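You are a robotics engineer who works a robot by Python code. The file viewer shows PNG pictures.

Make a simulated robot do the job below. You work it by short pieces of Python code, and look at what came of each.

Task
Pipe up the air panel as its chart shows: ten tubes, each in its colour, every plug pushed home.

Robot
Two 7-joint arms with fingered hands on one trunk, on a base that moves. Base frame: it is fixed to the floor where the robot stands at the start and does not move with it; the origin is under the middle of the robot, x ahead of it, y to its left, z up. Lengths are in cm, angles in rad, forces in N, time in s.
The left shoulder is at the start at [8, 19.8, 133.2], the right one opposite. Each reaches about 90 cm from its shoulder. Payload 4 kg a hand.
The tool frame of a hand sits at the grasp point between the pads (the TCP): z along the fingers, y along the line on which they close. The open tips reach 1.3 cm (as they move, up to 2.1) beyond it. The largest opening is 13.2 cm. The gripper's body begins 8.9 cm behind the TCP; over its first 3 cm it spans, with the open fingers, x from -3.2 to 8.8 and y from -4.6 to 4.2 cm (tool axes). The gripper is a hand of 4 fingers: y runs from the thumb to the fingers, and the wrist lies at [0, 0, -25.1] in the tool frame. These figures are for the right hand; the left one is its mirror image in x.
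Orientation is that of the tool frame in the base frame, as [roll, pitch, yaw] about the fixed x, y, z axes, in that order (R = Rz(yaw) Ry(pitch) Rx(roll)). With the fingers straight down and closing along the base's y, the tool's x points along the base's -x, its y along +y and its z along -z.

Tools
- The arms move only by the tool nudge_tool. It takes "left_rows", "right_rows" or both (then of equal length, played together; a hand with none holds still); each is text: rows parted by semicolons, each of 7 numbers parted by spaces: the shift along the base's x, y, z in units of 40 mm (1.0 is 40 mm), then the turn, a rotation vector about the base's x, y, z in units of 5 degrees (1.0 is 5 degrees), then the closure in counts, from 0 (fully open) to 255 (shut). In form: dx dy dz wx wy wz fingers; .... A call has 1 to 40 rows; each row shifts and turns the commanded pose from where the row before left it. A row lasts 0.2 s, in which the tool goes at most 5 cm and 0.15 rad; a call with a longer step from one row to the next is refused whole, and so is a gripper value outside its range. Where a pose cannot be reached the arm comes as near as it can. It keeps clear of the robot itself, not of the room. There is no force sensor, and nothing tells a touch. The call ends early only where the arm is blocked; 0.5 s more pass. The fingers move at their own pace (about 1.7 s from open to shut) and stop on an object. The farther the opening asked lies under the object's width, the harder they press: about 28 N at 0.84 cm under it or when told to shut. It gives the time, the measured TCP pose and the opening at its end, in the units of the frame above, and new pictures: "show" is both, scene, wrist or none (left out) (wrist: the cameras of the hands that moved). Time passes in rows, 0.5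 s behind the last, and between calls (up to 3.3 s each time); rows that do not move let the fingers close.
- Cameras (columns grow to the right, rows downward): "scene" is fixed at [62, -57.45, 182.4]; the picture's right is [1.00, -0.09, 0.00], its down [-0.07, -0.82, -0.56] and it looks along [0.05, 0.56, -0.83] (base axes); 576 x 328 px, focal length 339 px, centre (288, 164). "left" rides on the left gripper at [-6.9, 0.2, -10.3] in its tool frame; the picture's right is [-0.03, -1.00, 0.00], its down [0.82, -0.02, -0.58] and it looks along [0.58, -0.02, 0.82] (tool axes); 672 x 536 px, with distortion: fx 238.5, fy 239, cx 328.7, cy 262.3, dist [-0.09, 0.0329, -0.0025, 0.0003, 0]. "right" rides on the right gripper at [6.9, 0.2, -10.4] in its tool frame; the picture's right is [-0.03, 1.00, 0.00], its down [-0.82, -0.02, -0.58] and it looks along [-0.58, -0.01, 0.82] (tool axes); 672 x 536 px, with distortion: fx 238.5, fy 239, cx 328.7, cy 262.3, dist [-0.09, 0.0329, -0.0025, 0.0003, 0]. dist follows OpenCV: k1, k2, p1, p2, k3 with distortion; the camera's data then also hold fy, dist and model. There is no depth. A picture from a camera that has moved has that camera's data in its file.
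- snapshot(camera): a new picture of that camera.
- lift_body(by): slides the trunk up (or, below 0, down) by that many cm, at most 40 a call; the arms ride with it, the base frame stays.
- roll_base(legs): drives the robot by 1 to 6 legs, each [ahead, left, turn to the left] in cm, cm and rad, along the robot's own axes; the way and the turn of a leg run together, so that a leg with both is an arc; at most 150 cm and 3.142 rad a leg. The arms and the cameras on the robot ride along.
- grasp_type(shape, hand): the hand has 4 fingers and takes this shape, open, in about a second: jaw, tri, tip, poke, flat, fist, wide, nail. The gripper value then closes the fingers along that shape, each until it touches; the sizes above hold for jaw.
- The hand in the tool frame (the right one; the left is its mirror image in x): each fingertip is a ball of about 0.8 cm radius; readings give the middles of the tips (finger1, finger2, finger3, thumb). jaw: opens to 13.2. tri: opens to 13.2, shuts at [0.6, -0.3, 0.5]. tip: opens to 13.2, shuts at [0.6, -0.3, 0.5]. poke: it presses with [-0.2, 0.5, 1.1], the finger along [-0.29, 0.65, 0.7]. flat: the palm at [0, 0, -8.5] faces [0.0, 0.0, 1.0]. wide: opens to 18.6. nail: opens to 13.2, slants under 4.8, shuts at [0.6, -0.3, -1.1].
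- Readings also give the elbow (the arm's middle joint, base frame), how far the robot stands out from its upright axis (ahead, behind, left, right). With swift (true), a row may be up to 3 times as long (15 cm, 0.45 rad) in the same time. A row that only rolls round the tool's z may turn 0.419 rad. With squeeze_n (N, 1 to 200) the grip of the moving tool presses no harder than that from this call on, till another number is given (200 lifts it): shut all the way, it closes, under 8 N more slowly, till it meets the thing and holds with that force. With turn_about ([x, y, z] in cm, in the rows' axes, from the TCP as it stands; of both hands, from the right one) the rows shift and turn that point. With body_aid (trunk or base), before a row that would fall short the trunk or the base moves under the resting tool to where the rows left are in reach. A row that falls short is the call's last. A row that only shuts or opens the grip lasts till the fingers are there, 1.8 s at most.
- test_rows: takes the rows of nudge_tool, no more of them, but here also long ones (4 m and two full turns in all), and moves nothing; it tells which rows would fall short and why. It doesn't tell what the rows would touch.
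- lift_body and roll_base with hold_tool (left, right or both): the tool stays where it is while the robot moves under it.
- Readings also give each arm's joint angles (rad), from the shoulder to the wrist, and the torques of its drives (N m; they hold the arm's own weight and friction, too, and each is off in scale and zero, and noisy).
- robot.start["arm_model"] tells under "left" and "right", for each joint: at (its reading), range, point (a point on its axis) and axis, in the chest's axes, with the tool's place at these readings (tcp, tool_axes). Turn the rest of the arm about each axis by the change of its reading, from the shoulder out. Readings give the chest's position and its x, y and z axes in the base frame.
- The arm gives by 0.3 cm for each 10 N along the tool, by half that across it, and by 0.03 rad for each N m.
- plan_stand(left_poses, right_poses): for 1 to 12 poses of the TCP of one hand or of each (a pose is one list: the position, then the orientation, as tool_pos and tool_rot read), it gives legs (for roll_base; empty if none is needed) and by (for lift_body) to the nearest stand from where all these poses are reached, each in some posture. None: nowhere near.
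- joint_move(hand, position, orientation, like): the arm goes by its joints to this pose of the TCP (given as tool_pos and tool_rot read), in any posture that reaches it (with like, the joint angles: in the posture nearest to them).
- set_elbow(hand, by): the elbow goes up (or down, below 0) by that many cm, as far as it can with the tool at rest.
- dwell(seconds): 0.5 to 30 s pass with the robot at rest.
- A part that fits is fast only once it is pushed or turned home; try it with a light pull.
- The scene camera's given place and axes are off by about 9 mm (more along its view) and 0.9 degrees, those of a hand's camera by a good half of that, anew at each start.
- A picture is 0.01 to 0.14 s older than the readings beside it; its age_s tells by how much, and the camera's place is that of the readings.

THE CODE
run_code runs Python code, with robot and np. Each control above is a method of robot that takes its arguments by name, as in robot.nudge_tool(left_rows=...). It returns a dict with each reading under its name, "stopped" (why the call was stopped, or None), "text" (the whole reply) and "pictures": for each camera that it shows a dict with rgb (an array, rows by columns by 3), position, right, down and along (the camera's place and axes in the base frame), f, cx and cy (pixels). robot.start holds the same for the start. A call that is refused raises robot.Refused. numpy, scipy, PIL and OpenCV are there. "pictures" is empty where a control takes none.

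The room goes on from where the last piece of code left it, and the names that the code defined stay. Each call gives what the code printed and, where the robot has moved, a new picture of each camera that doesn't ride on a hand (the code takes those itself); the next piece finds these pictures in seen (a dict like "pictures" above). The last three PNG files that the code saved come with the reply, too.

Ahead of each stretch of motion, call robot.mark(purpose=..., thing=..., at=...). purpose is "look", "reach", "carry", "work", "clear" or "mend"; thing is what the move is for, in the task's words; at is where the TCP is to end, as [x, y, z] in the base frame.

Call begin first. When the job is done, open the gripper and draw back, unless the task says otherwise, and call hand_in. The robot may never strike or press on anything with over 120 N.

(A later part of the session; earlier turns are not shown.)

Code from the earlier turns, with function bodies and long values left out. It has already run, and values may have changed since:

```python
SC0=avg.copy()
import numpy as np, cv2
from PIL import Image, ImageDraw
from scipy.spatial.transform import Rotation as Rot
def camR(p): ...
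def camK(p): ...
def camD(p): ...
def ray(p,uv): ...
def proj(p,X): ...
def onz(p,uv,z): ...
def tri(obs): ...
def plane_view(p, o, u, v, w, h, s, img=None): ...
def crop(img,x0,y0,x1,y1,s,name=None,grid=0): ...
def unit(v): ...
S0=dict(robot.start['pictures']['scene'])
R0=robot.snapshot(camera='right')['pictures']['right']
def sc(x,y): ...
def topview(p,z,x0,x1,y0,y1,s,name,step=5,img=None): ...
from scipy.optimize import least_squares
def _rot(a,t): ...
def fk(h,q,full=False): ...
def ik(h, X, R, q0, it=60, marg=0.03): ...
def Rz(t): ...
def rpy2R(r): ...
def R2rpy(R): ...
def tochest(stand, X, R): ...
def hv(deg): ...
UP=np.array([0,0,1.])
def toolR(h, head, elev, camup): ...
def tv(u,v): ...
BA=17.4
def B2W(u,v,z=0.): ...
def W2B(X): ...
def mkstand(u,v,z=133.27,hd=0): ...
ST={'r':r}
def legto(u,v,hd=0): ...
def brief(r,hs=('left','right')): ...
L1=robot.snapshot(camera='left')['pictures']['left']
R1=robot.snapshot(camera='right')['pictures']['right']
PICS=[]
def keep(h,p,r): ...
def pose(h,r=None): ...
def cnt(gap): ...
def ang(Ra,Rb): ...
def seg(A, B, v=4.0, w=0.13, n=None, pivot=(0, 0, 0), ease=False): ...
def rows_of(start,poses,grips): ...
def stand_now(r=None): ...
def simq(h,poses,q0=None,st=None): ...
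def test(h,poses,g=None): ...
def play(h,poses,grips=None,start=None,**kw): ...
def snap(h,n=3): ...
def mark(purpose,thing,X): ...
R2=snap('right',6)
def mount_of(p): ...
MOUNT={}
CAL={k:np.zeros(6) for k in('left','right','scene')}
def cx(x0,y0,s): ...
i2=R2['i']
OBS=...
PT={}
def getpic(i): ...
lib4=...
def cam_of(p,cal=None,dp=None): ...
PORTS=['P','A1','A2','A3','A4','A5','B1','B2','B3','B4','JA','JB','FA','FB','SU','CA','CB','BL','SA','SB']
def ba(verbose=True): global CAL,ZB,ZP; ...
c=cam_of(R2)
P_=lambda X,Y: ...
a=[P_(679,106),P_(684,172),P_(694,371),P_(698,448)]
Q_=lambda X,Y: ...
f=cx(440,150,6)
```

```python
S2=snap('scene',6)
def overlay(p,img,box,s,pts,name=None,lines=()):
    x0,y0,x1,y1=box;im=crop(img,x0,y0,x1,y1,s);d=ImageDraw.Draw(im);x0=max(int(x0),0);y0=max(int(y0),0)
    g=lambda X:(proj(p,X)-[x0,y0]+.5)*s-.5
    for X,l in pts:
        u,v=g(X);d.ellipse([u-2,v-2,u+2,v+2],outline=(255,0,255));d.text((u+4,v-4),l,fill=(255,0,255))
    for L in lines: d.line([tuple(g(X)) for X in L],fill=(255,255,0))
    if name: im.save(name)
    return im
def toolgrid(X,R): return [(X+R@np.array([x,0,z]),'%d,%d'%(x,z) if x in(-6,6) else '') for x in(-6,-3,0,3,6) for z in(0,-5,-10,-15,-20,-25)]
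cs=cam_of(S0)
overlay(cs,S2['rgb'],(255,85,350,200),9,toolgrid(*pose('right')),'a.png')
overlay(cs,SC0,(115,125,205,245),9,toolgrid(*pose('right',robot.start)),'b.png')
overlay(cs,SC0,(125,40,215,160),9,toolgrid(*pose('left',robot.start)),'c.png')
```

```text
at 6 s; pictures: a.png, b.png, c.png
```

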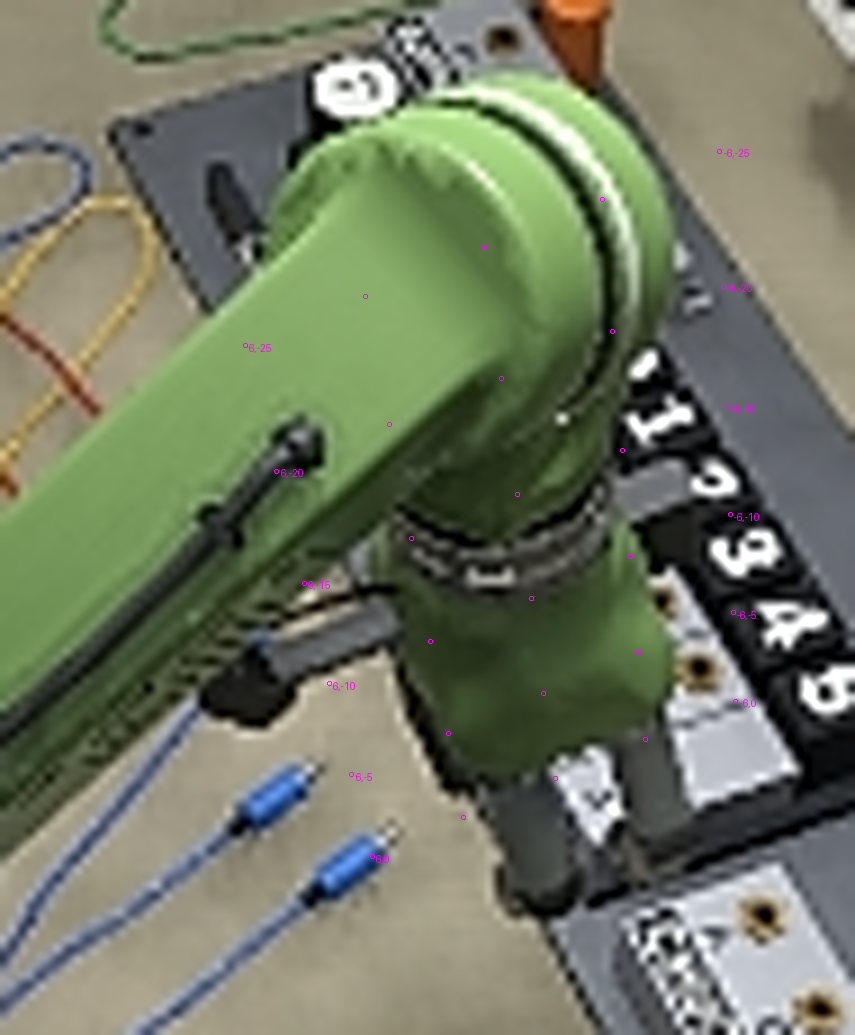

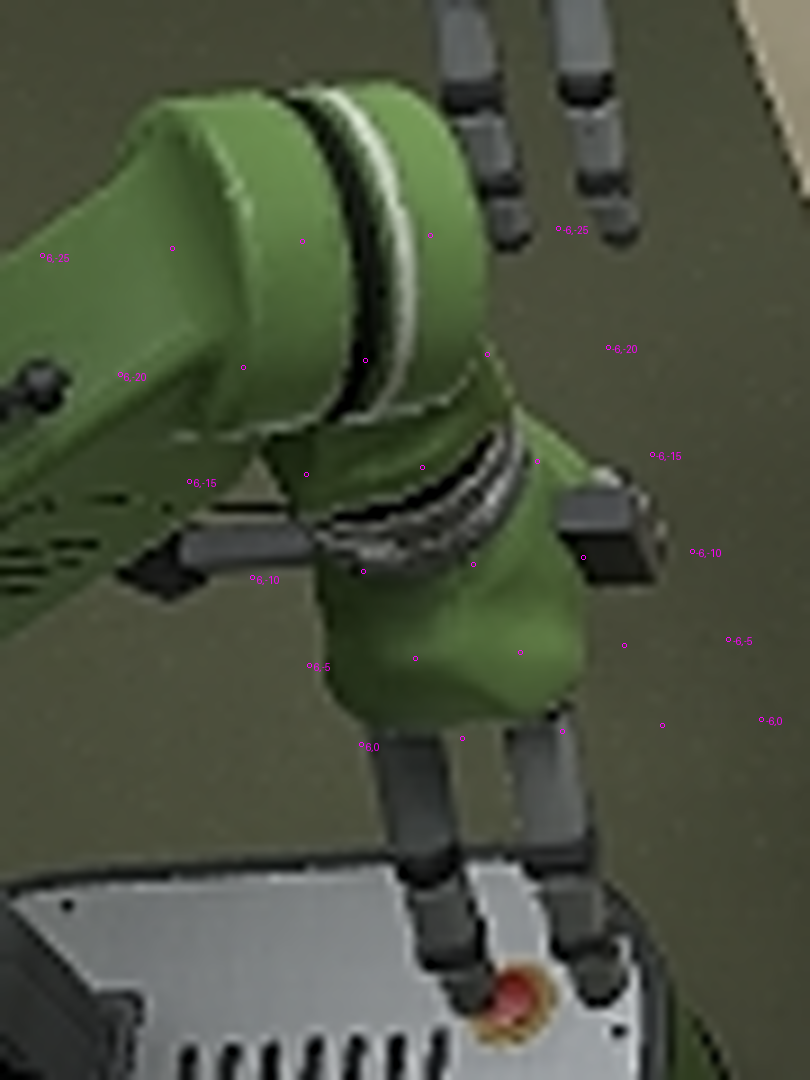

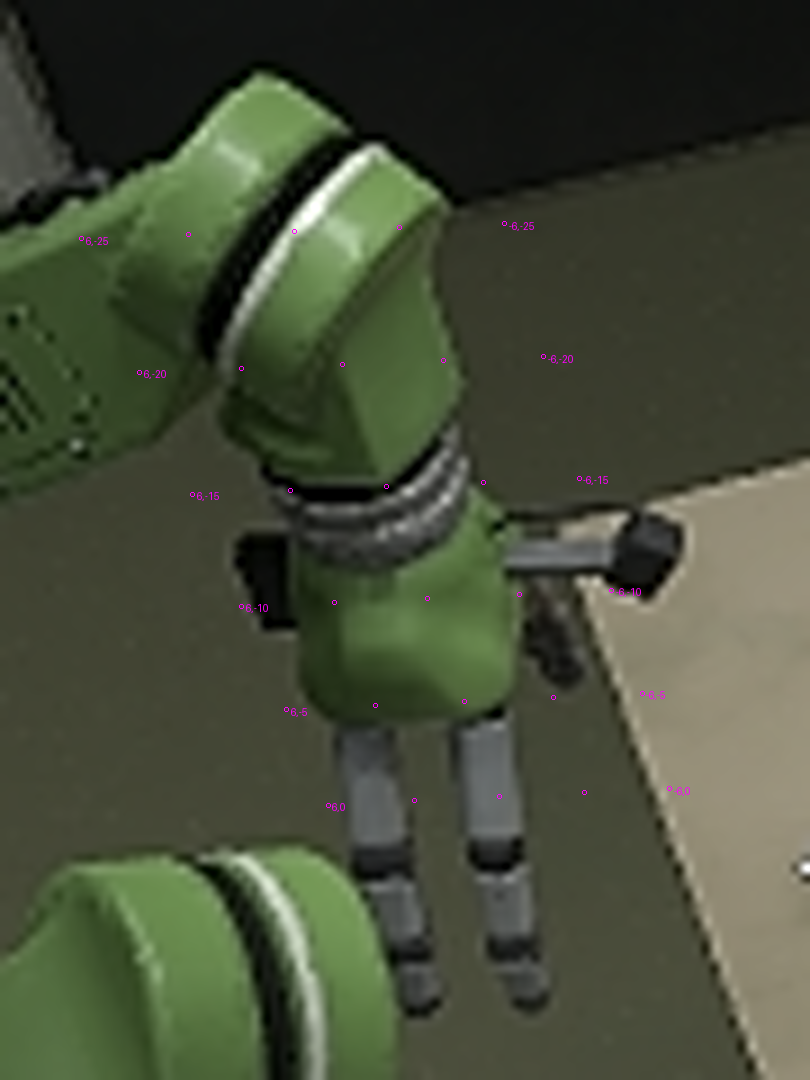

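```python
def toolcam(h):
    t,M=MOUNT[h];c=CAL[h];R=Rot.from_rotvec(c[3:]).as_matrix()@M
    return dict(position=t+c[:3],right=R[:,0],down=R[:,1],along=R[:,2],f=238.5,fy=239.,cx=328.7,cy=262.3,dist=np.array([-0.09,0.0329,-0.0025,0.0003,0]))
tc=toolcam('right')
def onx(p,uv,x): d=ray(p,uv);o=np.array(p['position']);return o+d*(x-o[0])/d[0]
for n,uv,x in (('thumb dist',(256,211),2.7),('f1 dist',(421,205),2.7),('f1 mid',(483,242),2.8),('thumb mid',(188,258),1.8),('f1 base',(497,390),1.8),('th base',(170,392),1.8),('far dist',(261,273),-0.9),('far dist2',(406,273),-0.9)):
    print(n,onx(tc,uv,x))
ims=[]
tips=np.array(ST['r']['right_fingertips'])
L=[]
for t in tips:
    d=unit(t-tc['position']);a=unit(np.cross(d,[0,1,0]));b=np.cross(d,a)
    L.append([t+0.8*(a*np.cos(w)+b*np.sin(w)) for w in np.linspace(0,6.283,30)])
g=np.clip((R2['rgb']/255.)**0.5*255,0,255)
overlay(tc,g,(110,170,570,430),3,[(t,'') for t in tips],'a.png',L)
```

```text
thumb dist [ 2.7  -3.28  0.09]
f1 dist [2.7  4.2  0.49]
f1 mid [ 2.8   5.25 -3.  ]
thumb mid [ 1.8  -5.61 -2.28]
f1 base [ 1.8   3.67 -7.43]
th base [ 1.8  -3.39 -7.5 ]
far dist [-0.9  -3.75  0.2 ]
far dist2 [-0.9   3.99  0.08]
at 6 s; pictures: a.png
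```

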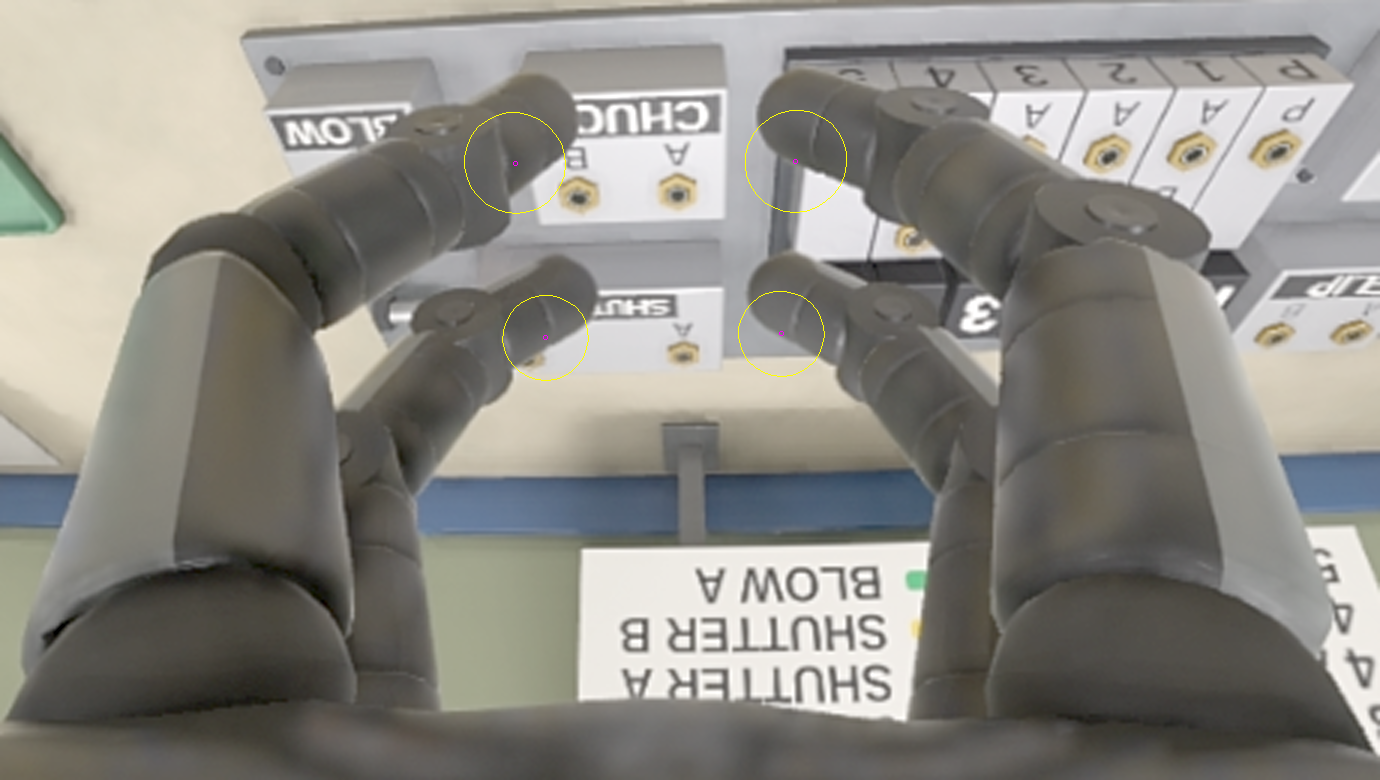

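```python
def tipcircles(tips,tc,r=0.8):
    L=[]
    for t in tips:
        d=unit(t-tc['position']);a=unit(np.cross(d,[0,1,0]));b=np.cross(d,a)
        L.append([t+r*(a*np.cos(w)+b*np.sin(w)) for w in np.linspace(0,6.283,30)])
    return L
def gam(img,g=0.5): return np.clip((img/255.)**g*255,0,255)
sv=dict(CAL);CAL={k:np.zeros(6) for k in CAL}
tn=toolcam('right');tl=toolcam('left');CAL=sv
a=overlay(tn,gam(R2['rgb']),(220,180,460,300),5,[],None,tipcircles(tips,tn))
t0=np.array(robot.start['right_fingertips'])
b=overlay(tn,gam(R1['rgb']),(140,180,540,310),3,[],None,tipcircles(t0,tn))
t0=np.array(robot.start['left_fingertips'])
c_=overlay(tl,gam(L1['rgb']),(140,180,540,310),3,[],None,tipcircles(t0,tl))
def stack(ims,name,horiz=False):
    ims=[np.array(i) for i in ims];ax=0 if horiz else 1;W=max(i.shape[ax] for i in ims)
    ims=[np.pad(i,((0,W-i.shape[0]),(0,4),(0,0)) if horiz else ((0,4),(0,W-i.shape[1]),(0,0))) for i in ims]
    Image.fromarray(np.concatenate(ims,1 if horiz else 0)).save(name)
stack([a,b,c_],'a.png')
```

```text
at 6 s; pictures: a.png
```

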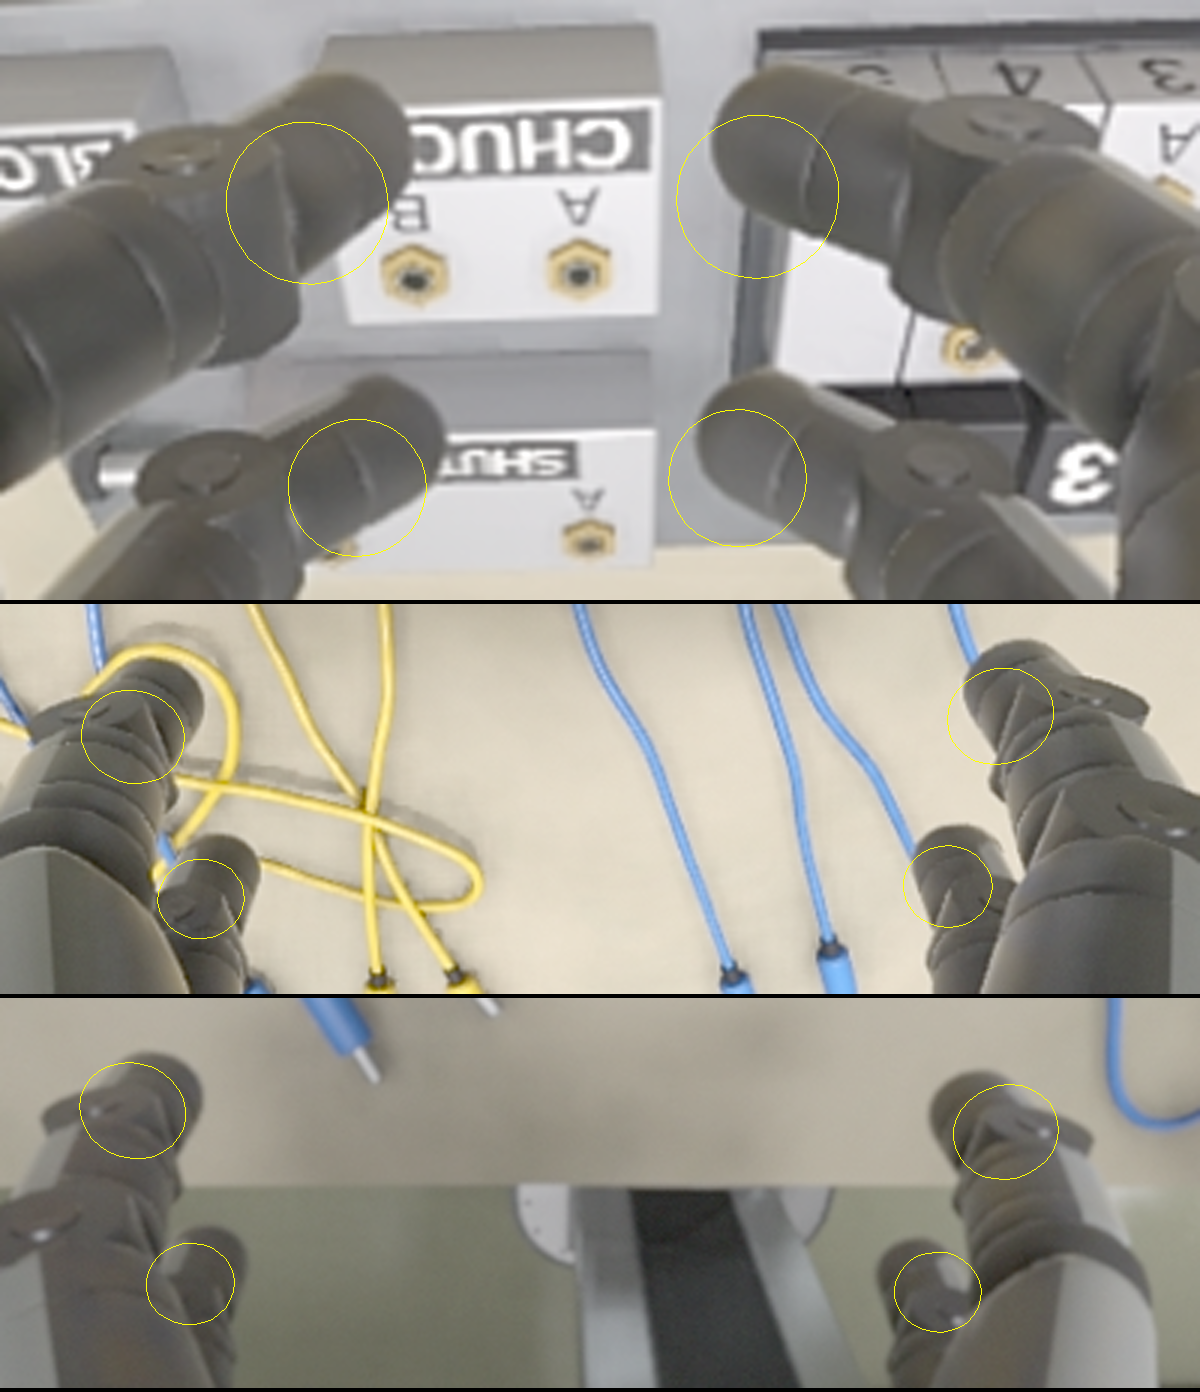

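```python
TOBS=[]
sy=lambda g:np.array([[1.8,g,.5],[-1.8,g,.5],[-1.8,-g,.5],[1.8,-g,.5]])
for X,uv in zip(sy(2.235),[(376.4,206.8),(371.4,266),(296.2,267.2),(288.0,207.8)]): TOBS.append(('right',X,uv,1.0))
for X,uv in zip(sy(7.39),[(477,206.7),(460.3,266),(213.3,269.3),(191.7,213.3)]): TOBS.append(('right',X,uv,1.5))
for X,uv in zip(sy(7.39)*[-1,1,1],[(190.3,213.7),(208,269),(445.7,272.7),(465.7,219.3)]): TOBS.append(('left',X,uv,1.5))
lib4=lib4.replace("        e.append([np.dot(b,unit(d))/0.01])","        e.append([np.dot(b,unit(d))/0.01])\n        for h in ks[:2]:\n            oo=[o for o in TOBS if o[0]==h];e.append(((proj(toolcam(h,cal),np.array([o[1] for o in oo]))-np.array([o[2] for o in oo]))/np.array([o[3] for o in oo])[:,None]).ravel())")
lib4+=r'''
def toolcam(h,cal=None):
    t,M=MOUNT[h];c=(cal or CAL)[h];R=Rot.from_rotvec(c[3:]).as_matrix()@M
    return dict(position=t+c[:3],right=R[:,0],down=R[:,1],along=R[:,2],f=238.5,fy=239.,cx=328.7,cy=262.3,dist=np.array([-0.09,0.0329,-0.0025,0.0003,0]))
'''
open('lib4.py','w').write(lib4); exec(lib4)
ba()
for o in TOBS: print(o[0],proj(toolcam(o[0]),o[1])-o[2],end=' ')
print()
for p in PICS:
    if 'dp' in p: print(p['dp'][:3],np.degrees(p['dp'][3:]))
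tc=toolcam('right')
for n,uv,x in (('thumb dist',(256,211),2.7),('f1 dist',(421,205),2.7),('f1 mid',(483,242),2.8),('thumb mid',(188,258),1.8),('f1 base',(497,390),1.8),('th base',(170,392),1.8),('far dist',(261,273),-0.9),('far dist2',(406,273),-0.9)):
    print(n,onx(tc,uv,x))
```

```text
rms 0.50 ZP 92.93 ZB 88.50
left [-0.05 -0.06 -0.78] [ 0.07 -0.39  0.13]
right [-0.4  -0.11 -0.4 ] [ 0.78 -0.05 -0.02]
scene [ 0.05 -0.21  0.76] [ 0.37 -1.42  0.39]
A1 [77.68 -9.62 92.93]; A2 [ 77.75 -13.03  92.93]; A3 [ 77.81 -16.45  92.93]; A4 [ 77.88 -19.86  92.93]; A5 [ 77.95 -23.27  92.92]; B1 [81.79 -9.54 92.92]; B2 [ 81.85 -12.95  92.93]; B3 [ 81.92 -16.37  92.93]; B4 [ 81.99 -19.78  92.93]; BL [ 79.65 -42.73  92.93]; Bb1t [ 68.86 -15.86  88.51]; Bb2t [ 70.31 -19.61  88.51]; Bc1t [ 70.52 -40.57  88.49]; Bl1t [48.79  7.23 88.52]; Bl2t [50.85  3.52 88.46]; CA [ 79.37 -29.92  92.93]; CB [ 79.44 -33.92  92.93]; FA [89.1   4.77 92.93]; FB [89.16  0.75 92.93]; JA [78.72  4.58 92.93]; JB [78.8   0.56 92.93]; P [77.61 -6.21 92.93]; SA [ 89.78 -29.73  92.92]; SB [ 89.95 -37.71  92.93]; SU [88.96 13.08 92.93]; Ya1c [ 65.87 -32.44  88.51]; Ya1t [ 70.35 -30.95  88.52]; Ya2c [ 65.99 -35.48  88.51]; Ya2t [ 70.67 -35.97  88.5 ]; Yl1t [53.04 -2.41 88.5 ]; Yl2t [55.01 -4.88 88.47]; gauge [82.2  12.91 92.48]; orange [92.43 13.28 94.04]; plateFR [ 74.11 -47.79  88.68]; screwFR [ 75.25 -46.64  89.01]; 
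right [0.8  1.19] right [0.2  0.21] right [-0.7  -0.15] right [0.13 1.69] right [0.95 0.76] right [-2.21 -1.  ] right [-1.75 -1.55] right [-0.75 -1.02] left [0.52 0.45] left [ 0.21 -0.51] left [-0.36 -0.07] left [-0.83  0.42] 
[ 0.1  -0.    0.02] [ 0.   -0.05 -0.01]
[-0.02  0.01 -0.  ] [0.   0.01 0.03]
[-0.02 -0.02  0.02] [-0.01  0.02  0.  ]
[-0.09 -0.01  0.02] [0.02 0.03 0.01]
[ 0.04  0.02 -0.08] [-0.03 -0.02 -0.01]
thumb dist [ 2.7  -3.11 -1.73]
f1 dist [ 2.7   3.7  -1.37]
f1 mid [ 2.8   4.64 -4.57]
thumb mid [ 1.8  -5.33 -3.76]
f1 base [ 1.8   3.26 -8.54]
th base [ 1.8  -3.27 -8.6 ]
far dist [-0.9  -3.71 -1.21]
far dist2 [-0.9   3.66 -1.33]
at 6 s; pictures: none, as the robot has not moved
```

```python
a=crop(R1['rgb'],100,170,320,300,5,None,grid=20)
b=crop(R2['rgb'],90,0,340,100,5,None,grid=20)
stack([a,b],'a.png')
crop(SC0,235,205,325,290,11,'b.png')
a=crop(R1['rgb'],540,230,672,340,6,None,grid=20);b=crop(R0['rgb'],540,280,672,380,6,None,grid=20)
stack([a,b],'c.png')
```

```text
at 6 s; pictures: a.png, b.png, c.png
```

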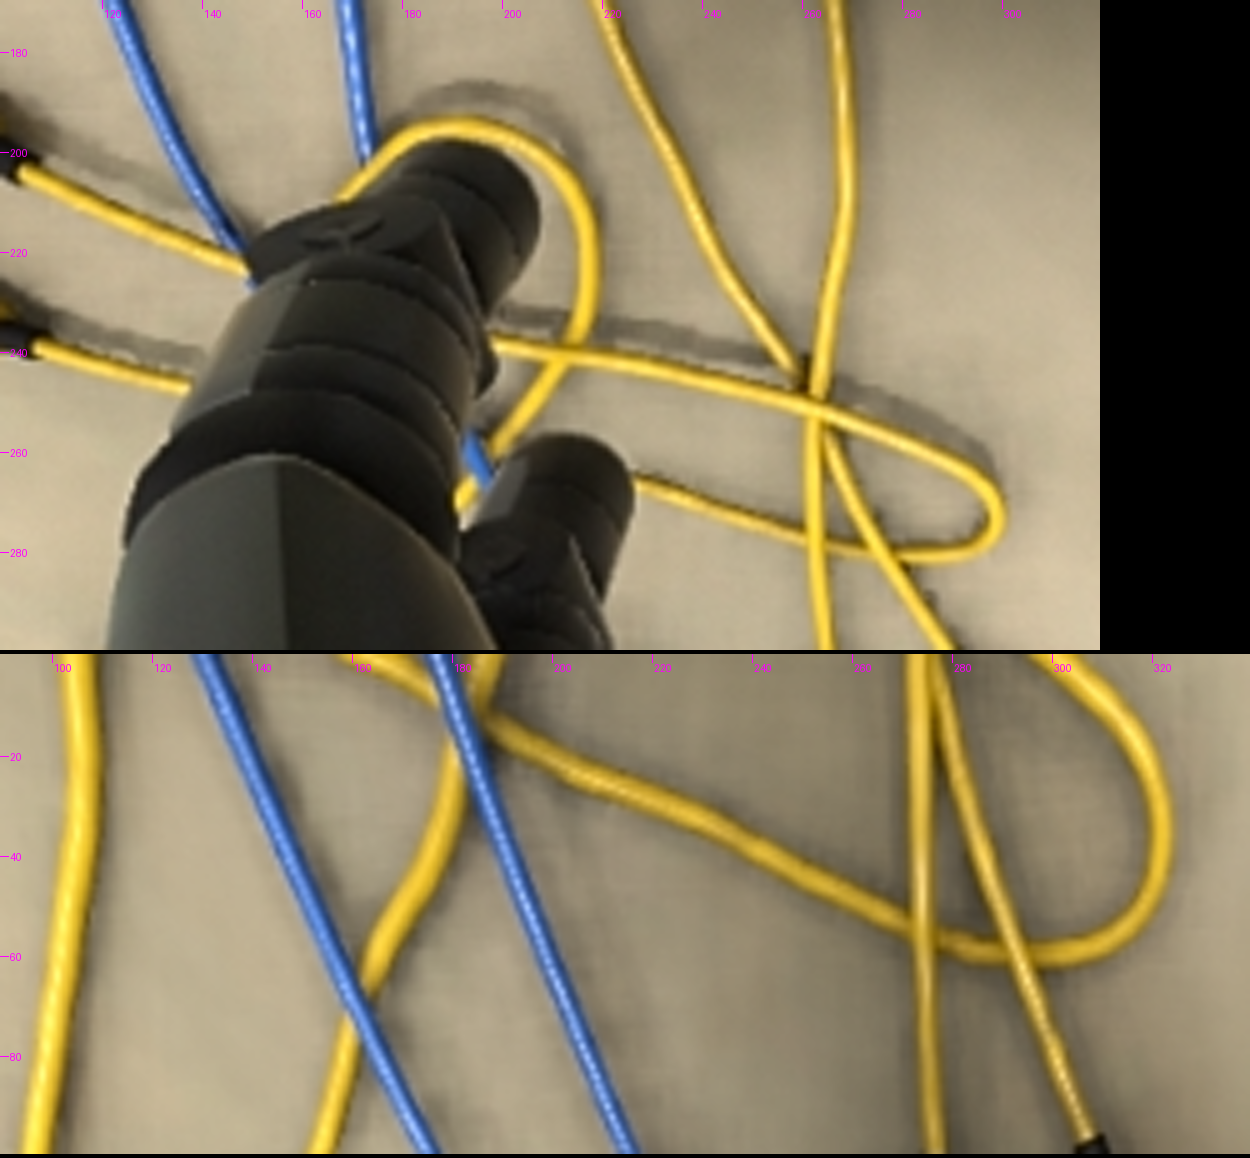

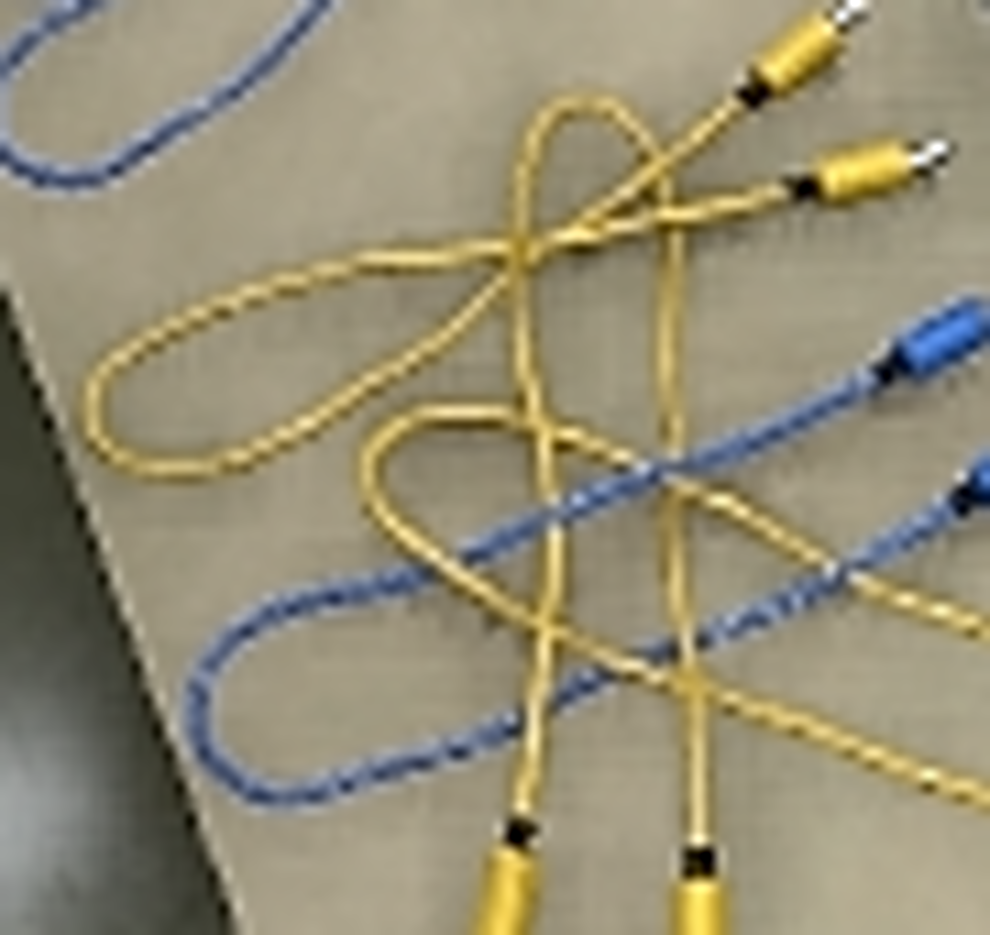

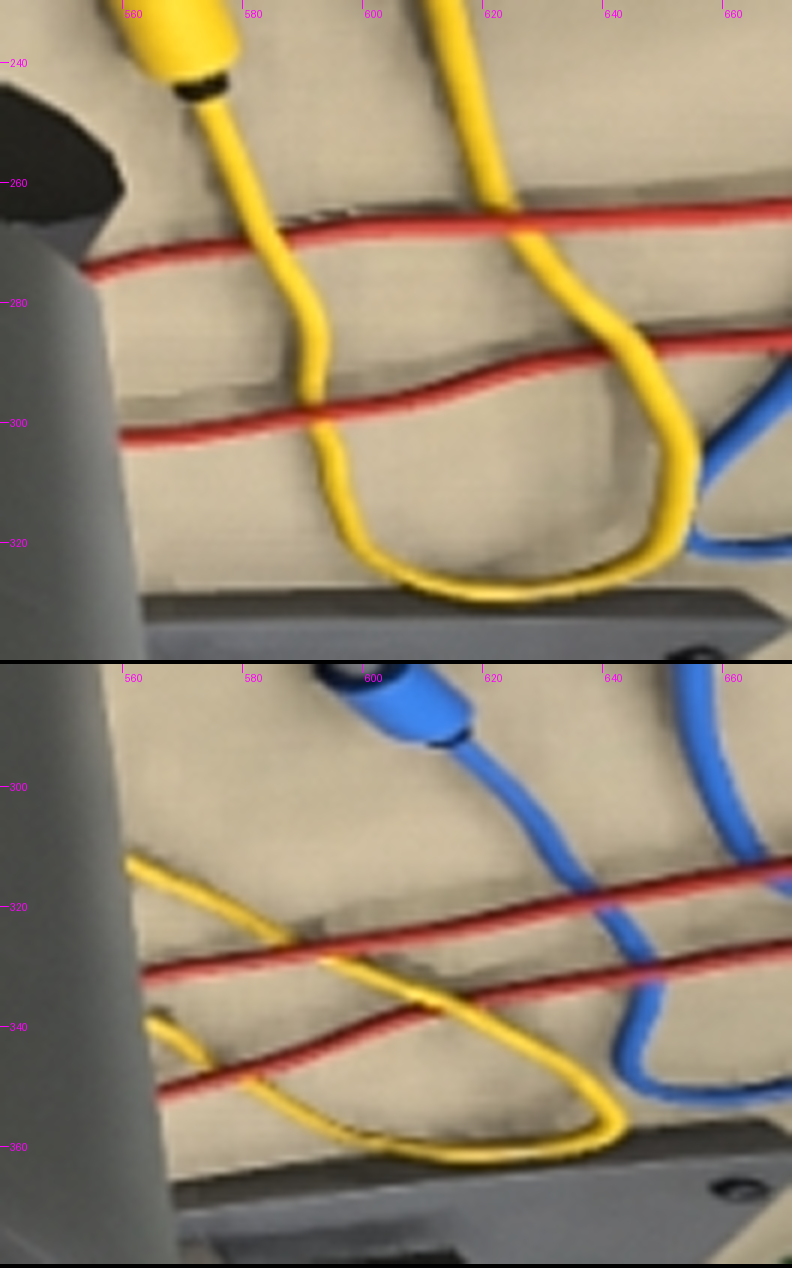

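```python
pv={n:W2B(PT[n])[:2] for n in PORTS}
# blocks: u0,u1,v0,v1 (bench frame, roughly)
cs=cam_of(S0);f=cx(260,65,7)
blocks={}
for n,cn in dict(man=[(244,476),(396,430),(586,741),(424,800)],coil=[(400,404),(462,385),(655,690),(600,712)],jaws=[(146,331),(257,295),(322,401),(210,437)],flip=[(335,272),(440,243),(503,346),(396,381)],sup=[(264,158),(365,130),(412,205),(308,236)],chuck=[(450,852),(567,810),(657,963),(531,1012)],blow=[(580,1077),(700,1030),(778,1152),(645,1205)],shut=[(648,778),(770,737),(912,950),(785,997)]).items():
    Q=np.array([W2B(onz(cs,f(*a),ZP+(0.7 if n=='coil' else -0.45))) for a in cn]);blocks[n]=(Q[:,0].min(),Q[:,0].max(),Q[:,1].min(),Q[:,1].max());print(n,np.round(blocks[n],1))
g=W2B(PT['gauge']);blocks['gauge']=(g[0]-1.7,g[0]+1.7,g[1]-1.7,g[1]+1.7)
FING=np.array([[1.8,-.25,.8],[3.2,-2.1,.9],[4.65,-4.85,1.1],[3.3,-9.3,1.1]])
FP=np.concatenate([np.linspace(FING[i],FING[i+1],8) for i in range(3)])
FP=np.r_[FP,FP-[0,1.2,0]]
def clr_plug(port,other,hd):
    f=hv(hd)[:2];l=hv(hd+90)[:2];d=pv[other]-pv[port];s=d@f;y=abs(d@l)
    c=np.min(np.hypot(FP[:,0]-y,FP[:,1]-s)-FP[:,2])
    c=min(c,np.hypot(max(y-4.7,0),max(s+9.0,-34-s,0)))
    if -9.5<s<-0.5 and y<np.interp(-s,-FING[:,1],FING[:,0]): c=min(c,0.0)
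    return c-0.6
def clr_box(port,hd):
    f=hv(hd)[:2];l=hv(hd+90)[:2];c=9
    Q=np.array([pv[port]+s*f+y*l for s in(-12.5,-14,-15.5,-17) for y in(-1.7,0,1.7)])
    for b in blocks.values():
        dx=np.maximum(b[0]-Q[:,0],Q[:,0]-b[1]);dy=np.maximum(b[2]-Q[:,1],Q[:,1]-b[3])
        c=min(c,np.where((dx<0)&(dy<0),np.maximum(dx,dy),np.hypot(np.maximum(dx,0),np.maximum(dy,0))).min())
    return c
HD=np.arange(-90,91,5)
CP=np.array([[[clr_plug(a,b,h) if a!=b else 9 for h in HD] for b in PORTS] for a in PORTS])
CB_=np.array([[clr_box(a,h) for h in HD] for a in PORTS])
for n in ('SU','FA','FB','SA','SB','B1','B4','A5'): print(n,'box free at',[int(h) for h,c in zip(HD,CB_[PORTS.index(n)]) if c>0.2])
TUBES=[('P','SU'),('A1','FA'),('B1','FB'),('A2','CA'),('B2','CB'),('A3','JA'),('B3','JB'),('A4','SA'),('B4','SB'),('A5','BL')]
def best(port,occ,usebox=True,lim=70):
    i=PORTS.index(port);c=np.full(len(HD),2.0)
    for o in occ: c=np.minimum(c,CP[i,PORTS.index(o)])
    if usebox: c=np.where(CB_[i]>0.2,c,np.minimum(c,-0.5))
    c=np.where(abs(HD)<=lim,c,-9)-1e-3*abs(HD);k=c.argmax();return c[k],int(HD[k])
from functools import lru_cache
def solve(usebox,lim):
    @lru_cache(None)
    def go(m):
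        if m==1023: return (9,0),()
        occ=[p for j,t in enumerate(TUBES) if m>>j&1 for p in t];B=((-99,0),())
        for j,t in enumerate(TUBES):
            if m>>j&1: continue
            for a,b in (t,t[::-1]):
                c1,h1=best(a,occ,usebox,lim);c2,h2=best(b,occ+[a],usebox,lim);(v,sm),rest=go(m|1<<j)
                val=(round(min(v,c1,c2),1),sm+min(c1,1.2)+min(c2,1.2))
                if val>B[0]: B=(val,((a,h1,round(float(c1),1)),(b,h2,round(float(c2),1)))+rest)
        return B
    return go(0)
for ub,lim in((True,60),(True,90),(False,60),(False,90)): print(ub,lim,solve(ub,lim))
```

```text
man [ 75.   83.5 -25.   -4.5]
coil [ 83.7  87.3 -24.3  -3.8]
jaws [74.  80.6 -1.5  6.7]
flip [84.7 91.1 -1.4  6.8]
sup [84.7 91.1  9.8 16.3]
chuck [ 74.8  81.  -36.4 -27.9]
blow [ 75.2  81.5 -45.9 -39.8]
shut [ 85.2  91.7 -39.8 -27.7]
SU box free at [-90, -85, -80, -75, -70, -65, -60, -55, -50, -45, -40, -35, -30, -25, -20, -15, -10, -5, 0, 5, 10, 15]
FA box free at [-90, -85, -80, -75, -70, -65, -35, -30, -25, -20]
FB box free at [-40]
SA box free at [-90, 70, 75, 80, 85, 90]
SB box free at [-90, 50, 55, 60, 65, 70, 75, 80, 85, 90]
B1 box free at [-40, -35, -30, -25, -20, -15, -10, -5, 0, 5, 10, 15, 20, 25, 30, 35, 40, 45]
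B4 box free at [-45, -40, -35, -30, -25, -20, -15, -10, -5, 0, 5, 10, 15, 20, 25, 30, 35, 40, 45]
A5 box free at [-65, -60, -55, -50, -45, -40, -35, -30, -25, -20, -15, -10, -5, 0, 5, 10, 15, 20, 25, 30, 35, 40, 45, 50, 55, 60, 65]
True 60 ((np.float64(-0.5), np.float64(20.797835380113504)), (('B1', 0, 2.0), ('FB', -40, 2.0), ('B2', 45, 1.3), ('CB', 0, 2.0), ('B3', 50, 1.4), ('JB', 0, 2.0), ('B4', 45, 1.3), ('SB', 50, 1.9), ('A3', 0, 2.0), ('JA', -50, 1.9), ('SA', -5, -0.5), ('A4', 55, 1.6), ('A5', 50, 1.4), ('BL', 0, 2.0), ('A2', -50, 1.4), ('CA', -10, 0.9), ('FA', -35, 0.4), ('A1', -45, 1.3), ('P', -30, 0.9), ('SU', 0, 2.0)))
True 90 ((np.float64(0.8), np.float64(22.668841314162695)), (('B2', 0, 2.0), ('CB', 0, 2.0), ('B3', 50, 1.4), ('JB', 0, 2.0), ('B4', 45, 1.3), ('SB', 50, 1.9), ('A4', 0, 2.0), ('SA', -90, 1.9), ('B1', -30, 0.9), ('FB', -40, 0.8), ('A3', -50, 1.4), ('JA', -50, 1.9), ('A5', 50, 1.4), ('BL', 0, 2.0), ('A2', -50, 1.4), ('CA', -10, 0.9), ('A1', -45, 1.3), ('FA', -65, 1.9), ('P', -30, 0.9), ('SU', 0, 2.0)))
False 60 ((np.float64(0.9), np.float64(23.348871600563893)), (('B1', 0, 2.0), ('FB', 0, 2.0), ('B2', 60, 1.7), ('CB', 0, 2.0), ('B3', 55, 1.6), ('JB', 0, 2.0), ('A3', 0, 2.0), ('JA', -50, 1.9), ('B4', 50, 1.4), ('SB', 30, 2.0), ('SA', -20, 1.4), ('A4', 55, 1.6), ('A5', 50, 1.4), ('BL', 0, 2.0), ('A2', -50, 1.4), ('CA', -10, 0.9), ('A1', -45, 1.3), ('FA', -55, 1.9), ('P', -30, 0.9), ('SU', 0, 2.0)))
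False 90 ((np.float64(0.9), np.float64(23.348871600563893)), (('B1', 0, 2.0), ('FB', 0, 2.0), ('B2', 70, 1.9), ('CB', 0, 2.0), ('B3', 55, 1.6), ('JB', 0, 2.0), ('A3', 0, 2.0), ('JA', -50, 1.9), ('B4', 50, 1.4), ('SB', 30, 2.0), ('SA', -20, 1.4), ('A4', 55, 1.6), ('A5', 50, 1.4), ('BL', 0, 2.0), ('A2', -50, 1.4), ('CA', -10, 0.9), ('A1', -45, 1.3), ('FA', -55, 1.9), ('P', -30, 0.9), ('SU', 0, 2.0)))
at 6 s; pictures: none, as the robot has not moved
```

```python
lib5=r'''
SG={'right':1,'left':-1}
LS,LB,LC,RS,RB,RC=1.2,2.6,0.8,0.25,0.6,0.35
def head_of(a): return np.degrees(np.arctan2(a[1],a[0]))
def grasp_pose(h,T,a,tau=2.0,back=3.25,clear=0.0):
    R=toolR(h,head_of(a),90-tau,False);P=T-unit(a)*back
    P[2]=ZB-RB+0.8+3.6*np.sin(np.radians(tau))+clear
    return P-R@np.array([-1.8*SG[h],0,0.5]),R
def plug_lines(p,T,a,parts=(0,1,2)):
    a=unit(a);d=T-2*a-np.array(p['position']);e1=unit(np.cross(a,d));e2=np.cross(a,e1);L=[]
    for k,(s0,s1,r) in enumerate(((0,LS,RS),(LS,LS+LB,RB),(LS+LB,LS+LB+LC,RC))):
        if k not in parts: continue
        for s in (s0,s1): L.append([T-a*s+r*(e1*np.cos(w)+e2*np.sin(w)) for w in np.linspace(0,6.283,25)])
        for g in (1,-1): L.append([T-a*s0+g*r*e1,T-a*s1+g*r*e1])
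    return L
def colourness(img,col):
    f=img.astype(np.float32);R,G,B=f[...,0],f[...,1],f[...,2]
    return {'y':np.minimum(R,G)-B*1.3,'b':B-R,'r':R-np.maximum(G,B)*1.3,'g':G-np.maximum(R,B)}[col]
from scipy.ndimage import map_coordinates
def body_outline(p,T,a,n=9):
    a=unit(a);C=np.array(p['position']);d=T-2.5*a-C;dp=d-a*(d@a);D=np.linalg.norm(dp);e2=dp/D;e1=np.cross(a,e2)
    sa=RB/D;ca=np.sqrt(1-sa*sa);X=[];N=[]
    for g in (1,-1):
        nn=g*e1*ca-e2*sa
        for s in np.linspace(LS+.25,LS+LB-.25,n): X.append(T-a*s+RB*nn);N.append(nn)
    for s,out,ws in ((LS,1,(-60,-45,-30,30,45,60)),(LS+LB,-1,(-62,-50,50,62))):
        vis=(C-(T-a*s))@(a*out)>0
        for w in np.radians(ws):
            nn=e1*np.sin(w)+e2*np.cos(w)*(1 if vis else -1);X.append(T-a*s+RB*nn);N.append(a*out*0.8+0.5*e1*np.sin(w)*abs((unit(d)@a)))
    return np.array(X),np.array(N)
def edge_find(Cimg,uv,nv,rng):
    t=np.arange(-rng,rng+.01,0.25);Q=uv[:,None]+nv[:,None]*t[None,:,None]
    v=map_coordinates(Cimg,[Q[...,1],Q[...,0]],order=1,mode='nearest');g=-(v[:,4:]-v[:,:-4]);tt=t[2:-2];k=g.argmax(1);off=np.zeros(len(uv));st=g.max(1)
    for i in range(len(uv)):
        lo=max(k[i]-5,0);w=np.maximum(g[i,lo:k[i]+6]-0.4*st[i],0);off[i]=(w@tt[lo:k[i]+6])/max(w.sum(),1e-6)
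    return off,st
def fit_plug(p,T,a,col,sig_T=(3,3,0.02),sig_a=(1,1,0.01),frame=np.eye(3),rngs=(8,5,3,2.5),extra=None,at=3.25):
    # priors on the point 'at' behind the tip and on the axis, in the given frame
    Cimg=cv2.GaussianBlur(colourness(p['rgb'],col),(0,0),0.5);a0=unit(a);P0=T-a0*at;x=np.r_[P0,a0,0.0]
    for rng in rngs:
        aa=unit(x[3:6]);X,N=body_outline(p,x[:3]+aa*at,aa);uv=proj(p,X);nv=proj(p,X+0.02*N)-uv
        if True:
            n=9
            for j in (0,n):
                tdir=unit(uv[j+n-1]-uv[j]);m=np.array([-tdir[1],tdir[0]]);nv[j:j+n]=m*np.sign(nv[j:j+n].mean(0)@m)
        nv/=np.linalg.norm(nv,axis=1)[:,None]
        off,st=edge_find(Cimg,uv,nv,rng);E=uv+nv*off[:,None];w=np.clip(st/np.percentile(st,60),0.05,1)
        def res(x):
            aa=unit(x[3:6]);u=proj(p,body_outline(p,x[:3]+aa*at,aa)[0])
            return np.r_[(((u-E)*nv).sum(1)+x[6])*w/0.35,frame.T@(x[:3]-P0)/sig_T,frame.T@(aa-a0)/sig_a,(np.linalg.norm(x[3:6])-1)*100,x[6]/0.5]
        s=least_squares(res,x,loss='soft_l1');x=s.x
    aa=unit(x[3:6]);return x[:3]+aa*at,aa,float(np.sqrt(np.mean(s.fun[:len(E)]**2))*.35),x[6]
def show_plug(p,T,a,name=None,s=6,m=45,extra=(),g=0.7,pts=()):
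    u=proj(p,T-2*unit(a));return overlay(p,gam(p['rgb'],g),(u[0]-m,u[1]-m,u[0]+m,u[1]+m),s,list(pts),name,plug_lines(p,T,a)+list(extra))
'''
open('lib5.py','w').write(lib5); exec(lib5)
c=cam_of(R2);T=PT['Ya2t'].copy();a=unit(PT['Ya2t']-PT['Ya2c'])
T,a,e,b=fit_plug(c,T,a,'y');print(W2B(T),head_of(a)-BA,e,b)
G=grasp_pose('right',T,a);H=(G[0]+UP*5,G[1])
ps=seg(pose('right'),H,v=3);Q,E=simq('right',ps+[G]);print(E.max(),Q[-1]);print(test('right',ps+[G]))
mark('reach','yellow tube plug',G[0])
r=play('right',ps+[H],cnt(2.6))
p=snap('right');c=cam_of(p)
T,a,e,b=fit_plug(c,T,a,'y');print(W2B(T),head_of(a)-BA,e,b)
crop(p['rgb'],0,0,672,420,2,'a.png');show_plug(c,T,a,'b.png',8)
```

```text
[ 70.58 -35.95  88.5 ] -5.826964009892727 0.40523866383243046 -0.0676521559072807
0.0028760799500395194 [ 0.01 -0.17  0.98  1.1   2.24  2.38  0.76]
every row is in reach
right fingertips at the last pose, as now bent (base frame): [[71.0, -12.5, 88.7], [74.5, -11.7, 88.8], [75.4, -16.0, 88.8], [71.9, -16.9, 88.7]]
right t 7.6 at B [ 65.49 -35.32  94.01] err [-0.04  0.12 -0.25] 0.36 deg gap 2.61 q [ 0.01 -0.25  1.24  0.98  2.17  2.48  0.68]
[ 70.74 -35.87  88.48] -5.888108138957962 0.24102552038920286 0.18907990032567232
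at 8 s; pictures: scene, a.png, b.png
```

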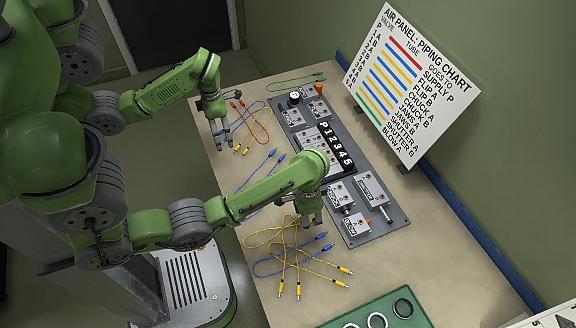

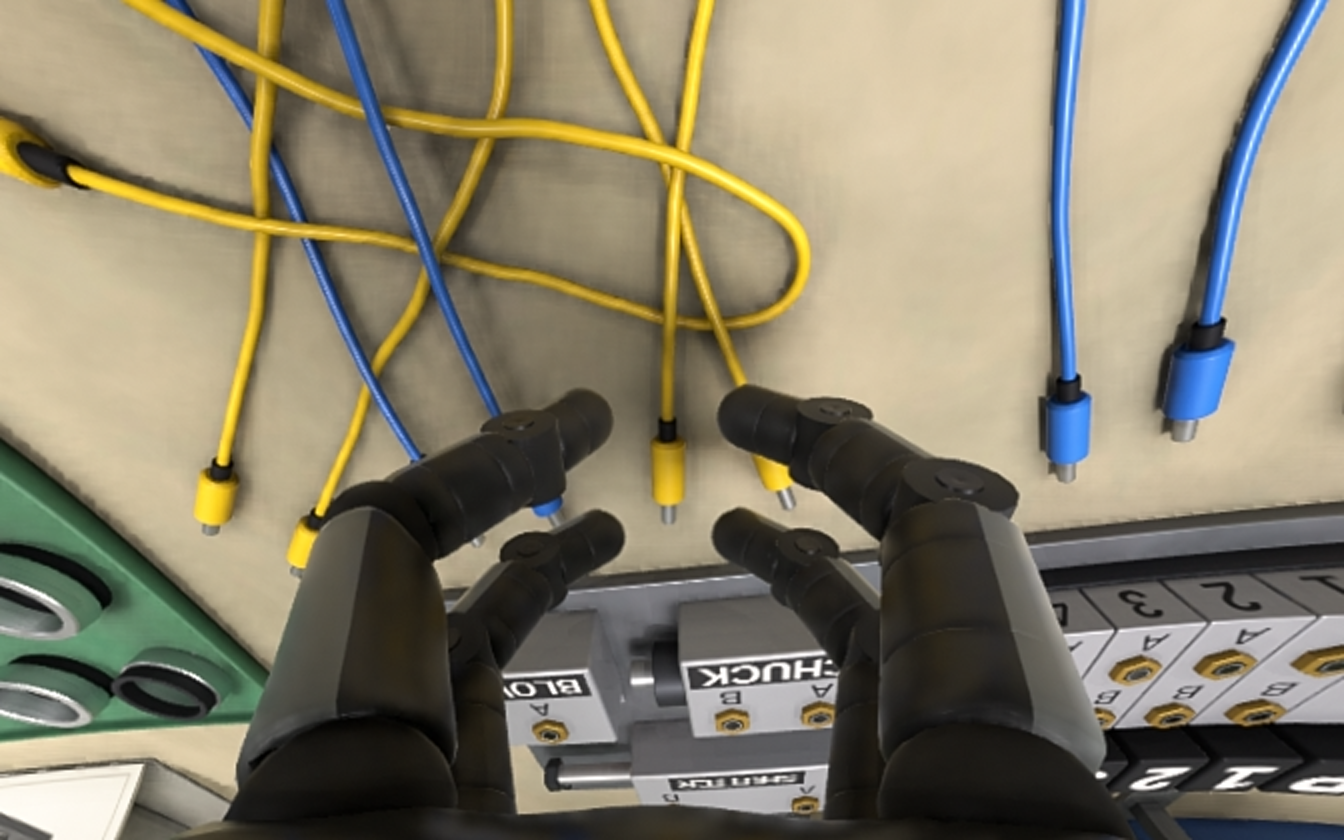

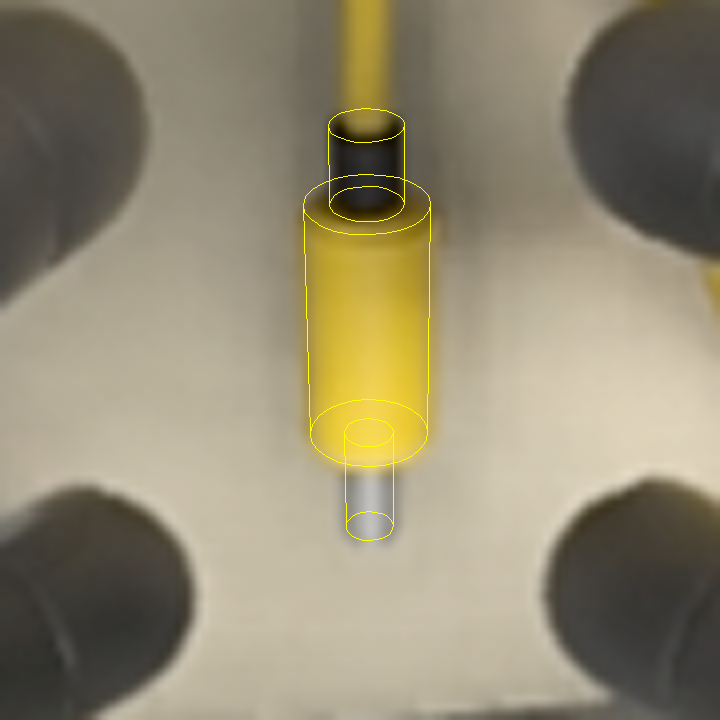

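```python
lib6=r'''
def find_port(c,X,search=0.45):
    s=40;w=1.5;im=plane_view(c,np.array([X[0]-w,X[1]-w,X[2]]),[1,0,0],[0,1,0],2*w,2*w,s).astype(np.float32)
    br=(im[...,0]-im[...,2])
    k=int(0.72*s);yy,xx=np.mgrid[-k:k+1,-k:k+1];rr=np.hypot(xx,yy)/s
    t=np.clip((rr-0.33)/0.22,0,1).astype(np.float32);mk=(rr<0.7).astype(np.float32)
    sc=cv2.matchTemplate(br,t,cv2.TM_CCOEFF_NORMED,mask=mk);sc=np.nan_to_num(sc,nan=-1,posinf=-1,neginf=-1)
    yy,xx=np.mgrid[:sc.shape[0],:sc.shape[1]];px=(xx+k)/s-w;py=(yy+k)/s-w
    sc[np.hypot(px,py)>search]=-1;i=np.unravel_index(sc.argmax(),sc.shape)
    wt=np.maximum(sc-(sc[i]-0.03),0);Y=X+np.array([(wt*px).sum(),(wt*py).sum(),0])/wt.sum()
    ring=br[i[0]:i[0]+2*k+1,i[1]:i[1]+2*k+1][(rr>.52)&(rr<.7)]
    return Y,float(sc[i]),float(np.percentile(ring,10))
USED=set()
def add_ports(p,minsc=0.85,verbose=True):
    c=cam_of(p);out=[]
    for n in PORTS:
        if n in USED: continue
        uv=proj(c,PT[n]);d=PT[n]-c['position']
        if d@c['along']<3 or not(12<uv[0]<660 and 12<uv[1]<400) or np.linalg.norm(d)>38 or -unit(d)[2]<0.45: continue
        Y,sc,b=find_port(c,PT[n])
        if sc>minsc and b>25:
            OBS[:]=[o for o in OBS if not(o[0]==p['i'] and o[1]==n)];OBS.append((p['i'],n,tuple(proj(c,Y)),0.3));out.append('%s %s %.2f'%(n,W2B(Y-PT[n])[:2],sc))
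    if verbose: print('ports',out)
'''
open('lib6.py','w').write(lib6); exec(lib6)
PICS[3]['i']=3
for q in (PICS[3],R2,p): add_ports(q,0.8)
f=cx(0,0,2)
cR2=cam_of(R2);Tq,aq,_,_=fit_plug(cR2,PT['Ya2t'],a,'y')
OBS+=[(R2['i'],'Ya2mt',tuple(proj(cR2,Tq-2.5*aq)),0.3),(p['i'],'Ya2mt',tuple(proj(c,T-2.5*a)),0.3),(p['i'],'Ya2t',f(669,520),0.8),(p['i'],'Ya1t',f(787,505),0.8),(p['i'],'Bb2t',f(1066,476),0.8)]
ba(False)
c=cam_of(p);T[2]=ZB;T,a,e,b=fit_plug(c,T,a,'y');print(W2B(T),head_of(a)-BA,e,b,p['dp'][:3])
print('tool by picture',W2B(c['position']-camR(c)@camR(toolcam('right')).T@toolcam('right')['position']))
```

```text
ports []
ports ['P [0.03 0.05] 0.91', 'A1 [0.03 0.04] 0.93', 'A2 [0.03 0.03] 0.93', 'CA [ 0.01 -0.01] 0.95', 'CB [ 0.03 -0.02] 0.94', 'SA [ 0.04 -0.01] 0.83']
ports ['CA [0.37 0.13] 0.92', 'CB [0.36 0.08] 0.92', 'BL [ 0.26 -0.02] 0.90']
rms 0.50 ZP 93.03 ZB 88.57
left [-0.05 -0.06 -0.79] [ 0.08 -0.4   0.12]
right [-0.38 -0.12 -0.38] [ 0.75 -0.17 -0.07]
scene [-0.04 -0.2   0.73] [ 0.41 -1.51  0.43]
[ 70.62 -35.9   88.55] -5.891912004438057 0.2432613109221513 0.11103301059564308 [-0.01 -0.03 -0.06]
tool by picture [ 65.5  -35.4   94.09]
at 8 s; pictures: none, as the robot has not moved
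```

```python
def tool_of(c):
    t=toolcam(c['hand']);R=camR(c)@camR(t).T;return np.array(c['position'])-R@t['position'],R
def to_tool(c,T,a): X,R=tool_of(c);return R.T@(T-X),R.T@a
G=grasp_pose('right',T,a,tau=2.0,clear=0.0);A=tool_of(c)
ps=seg(A,(G[0]+UP*0.8,G[1]),n=2)+[(G[0]+UP*0.3,G[1]),G]
r=play('right',ps,start=A)
p=snap('right');c=cam_of(p)
T,a,e,b=fit_plug(c,T,a,'y');print(W2B(T),head_of(a)-BA,e,b)
Tt,at_=to_tool(c,T,a);print('pinch point in tool',Tt-3.25*at_,at_,'tool',W2B(tool_of(c)[0]),r['right_fingertips'],r['right_joint torques'])
show_plug(c,T,a,'b.png',6,m=70)
```

```text
right t 8.7 at B [ 65.69 -35.23  89.63] err [0.11 0.15 0.3 ] 0.35 deg gap 2.68 q [ 0.01 -0.2   1.07  1.01  2.26  2.35  0.78]
[ 70.74 -35.89  88.53] -7.276372677343618 0.21647578456227157 0.1965883371809396
pinch point in tool [-1.87 -0.03  1.15] [-1.   -0.03  0.04] tool [ 65.63 -35.26  89.68] [[1.84, 1.97, 0.39], [-1.78, 2.09, 0.54], [-1.82, -2.0, 0.43], [1.77, -2.1, 0.45]] [0.69, 7.23, 9.39, 3.75, -0.36, -0.46, -0.04]
at 9 s; pictures: scene, b.png
```

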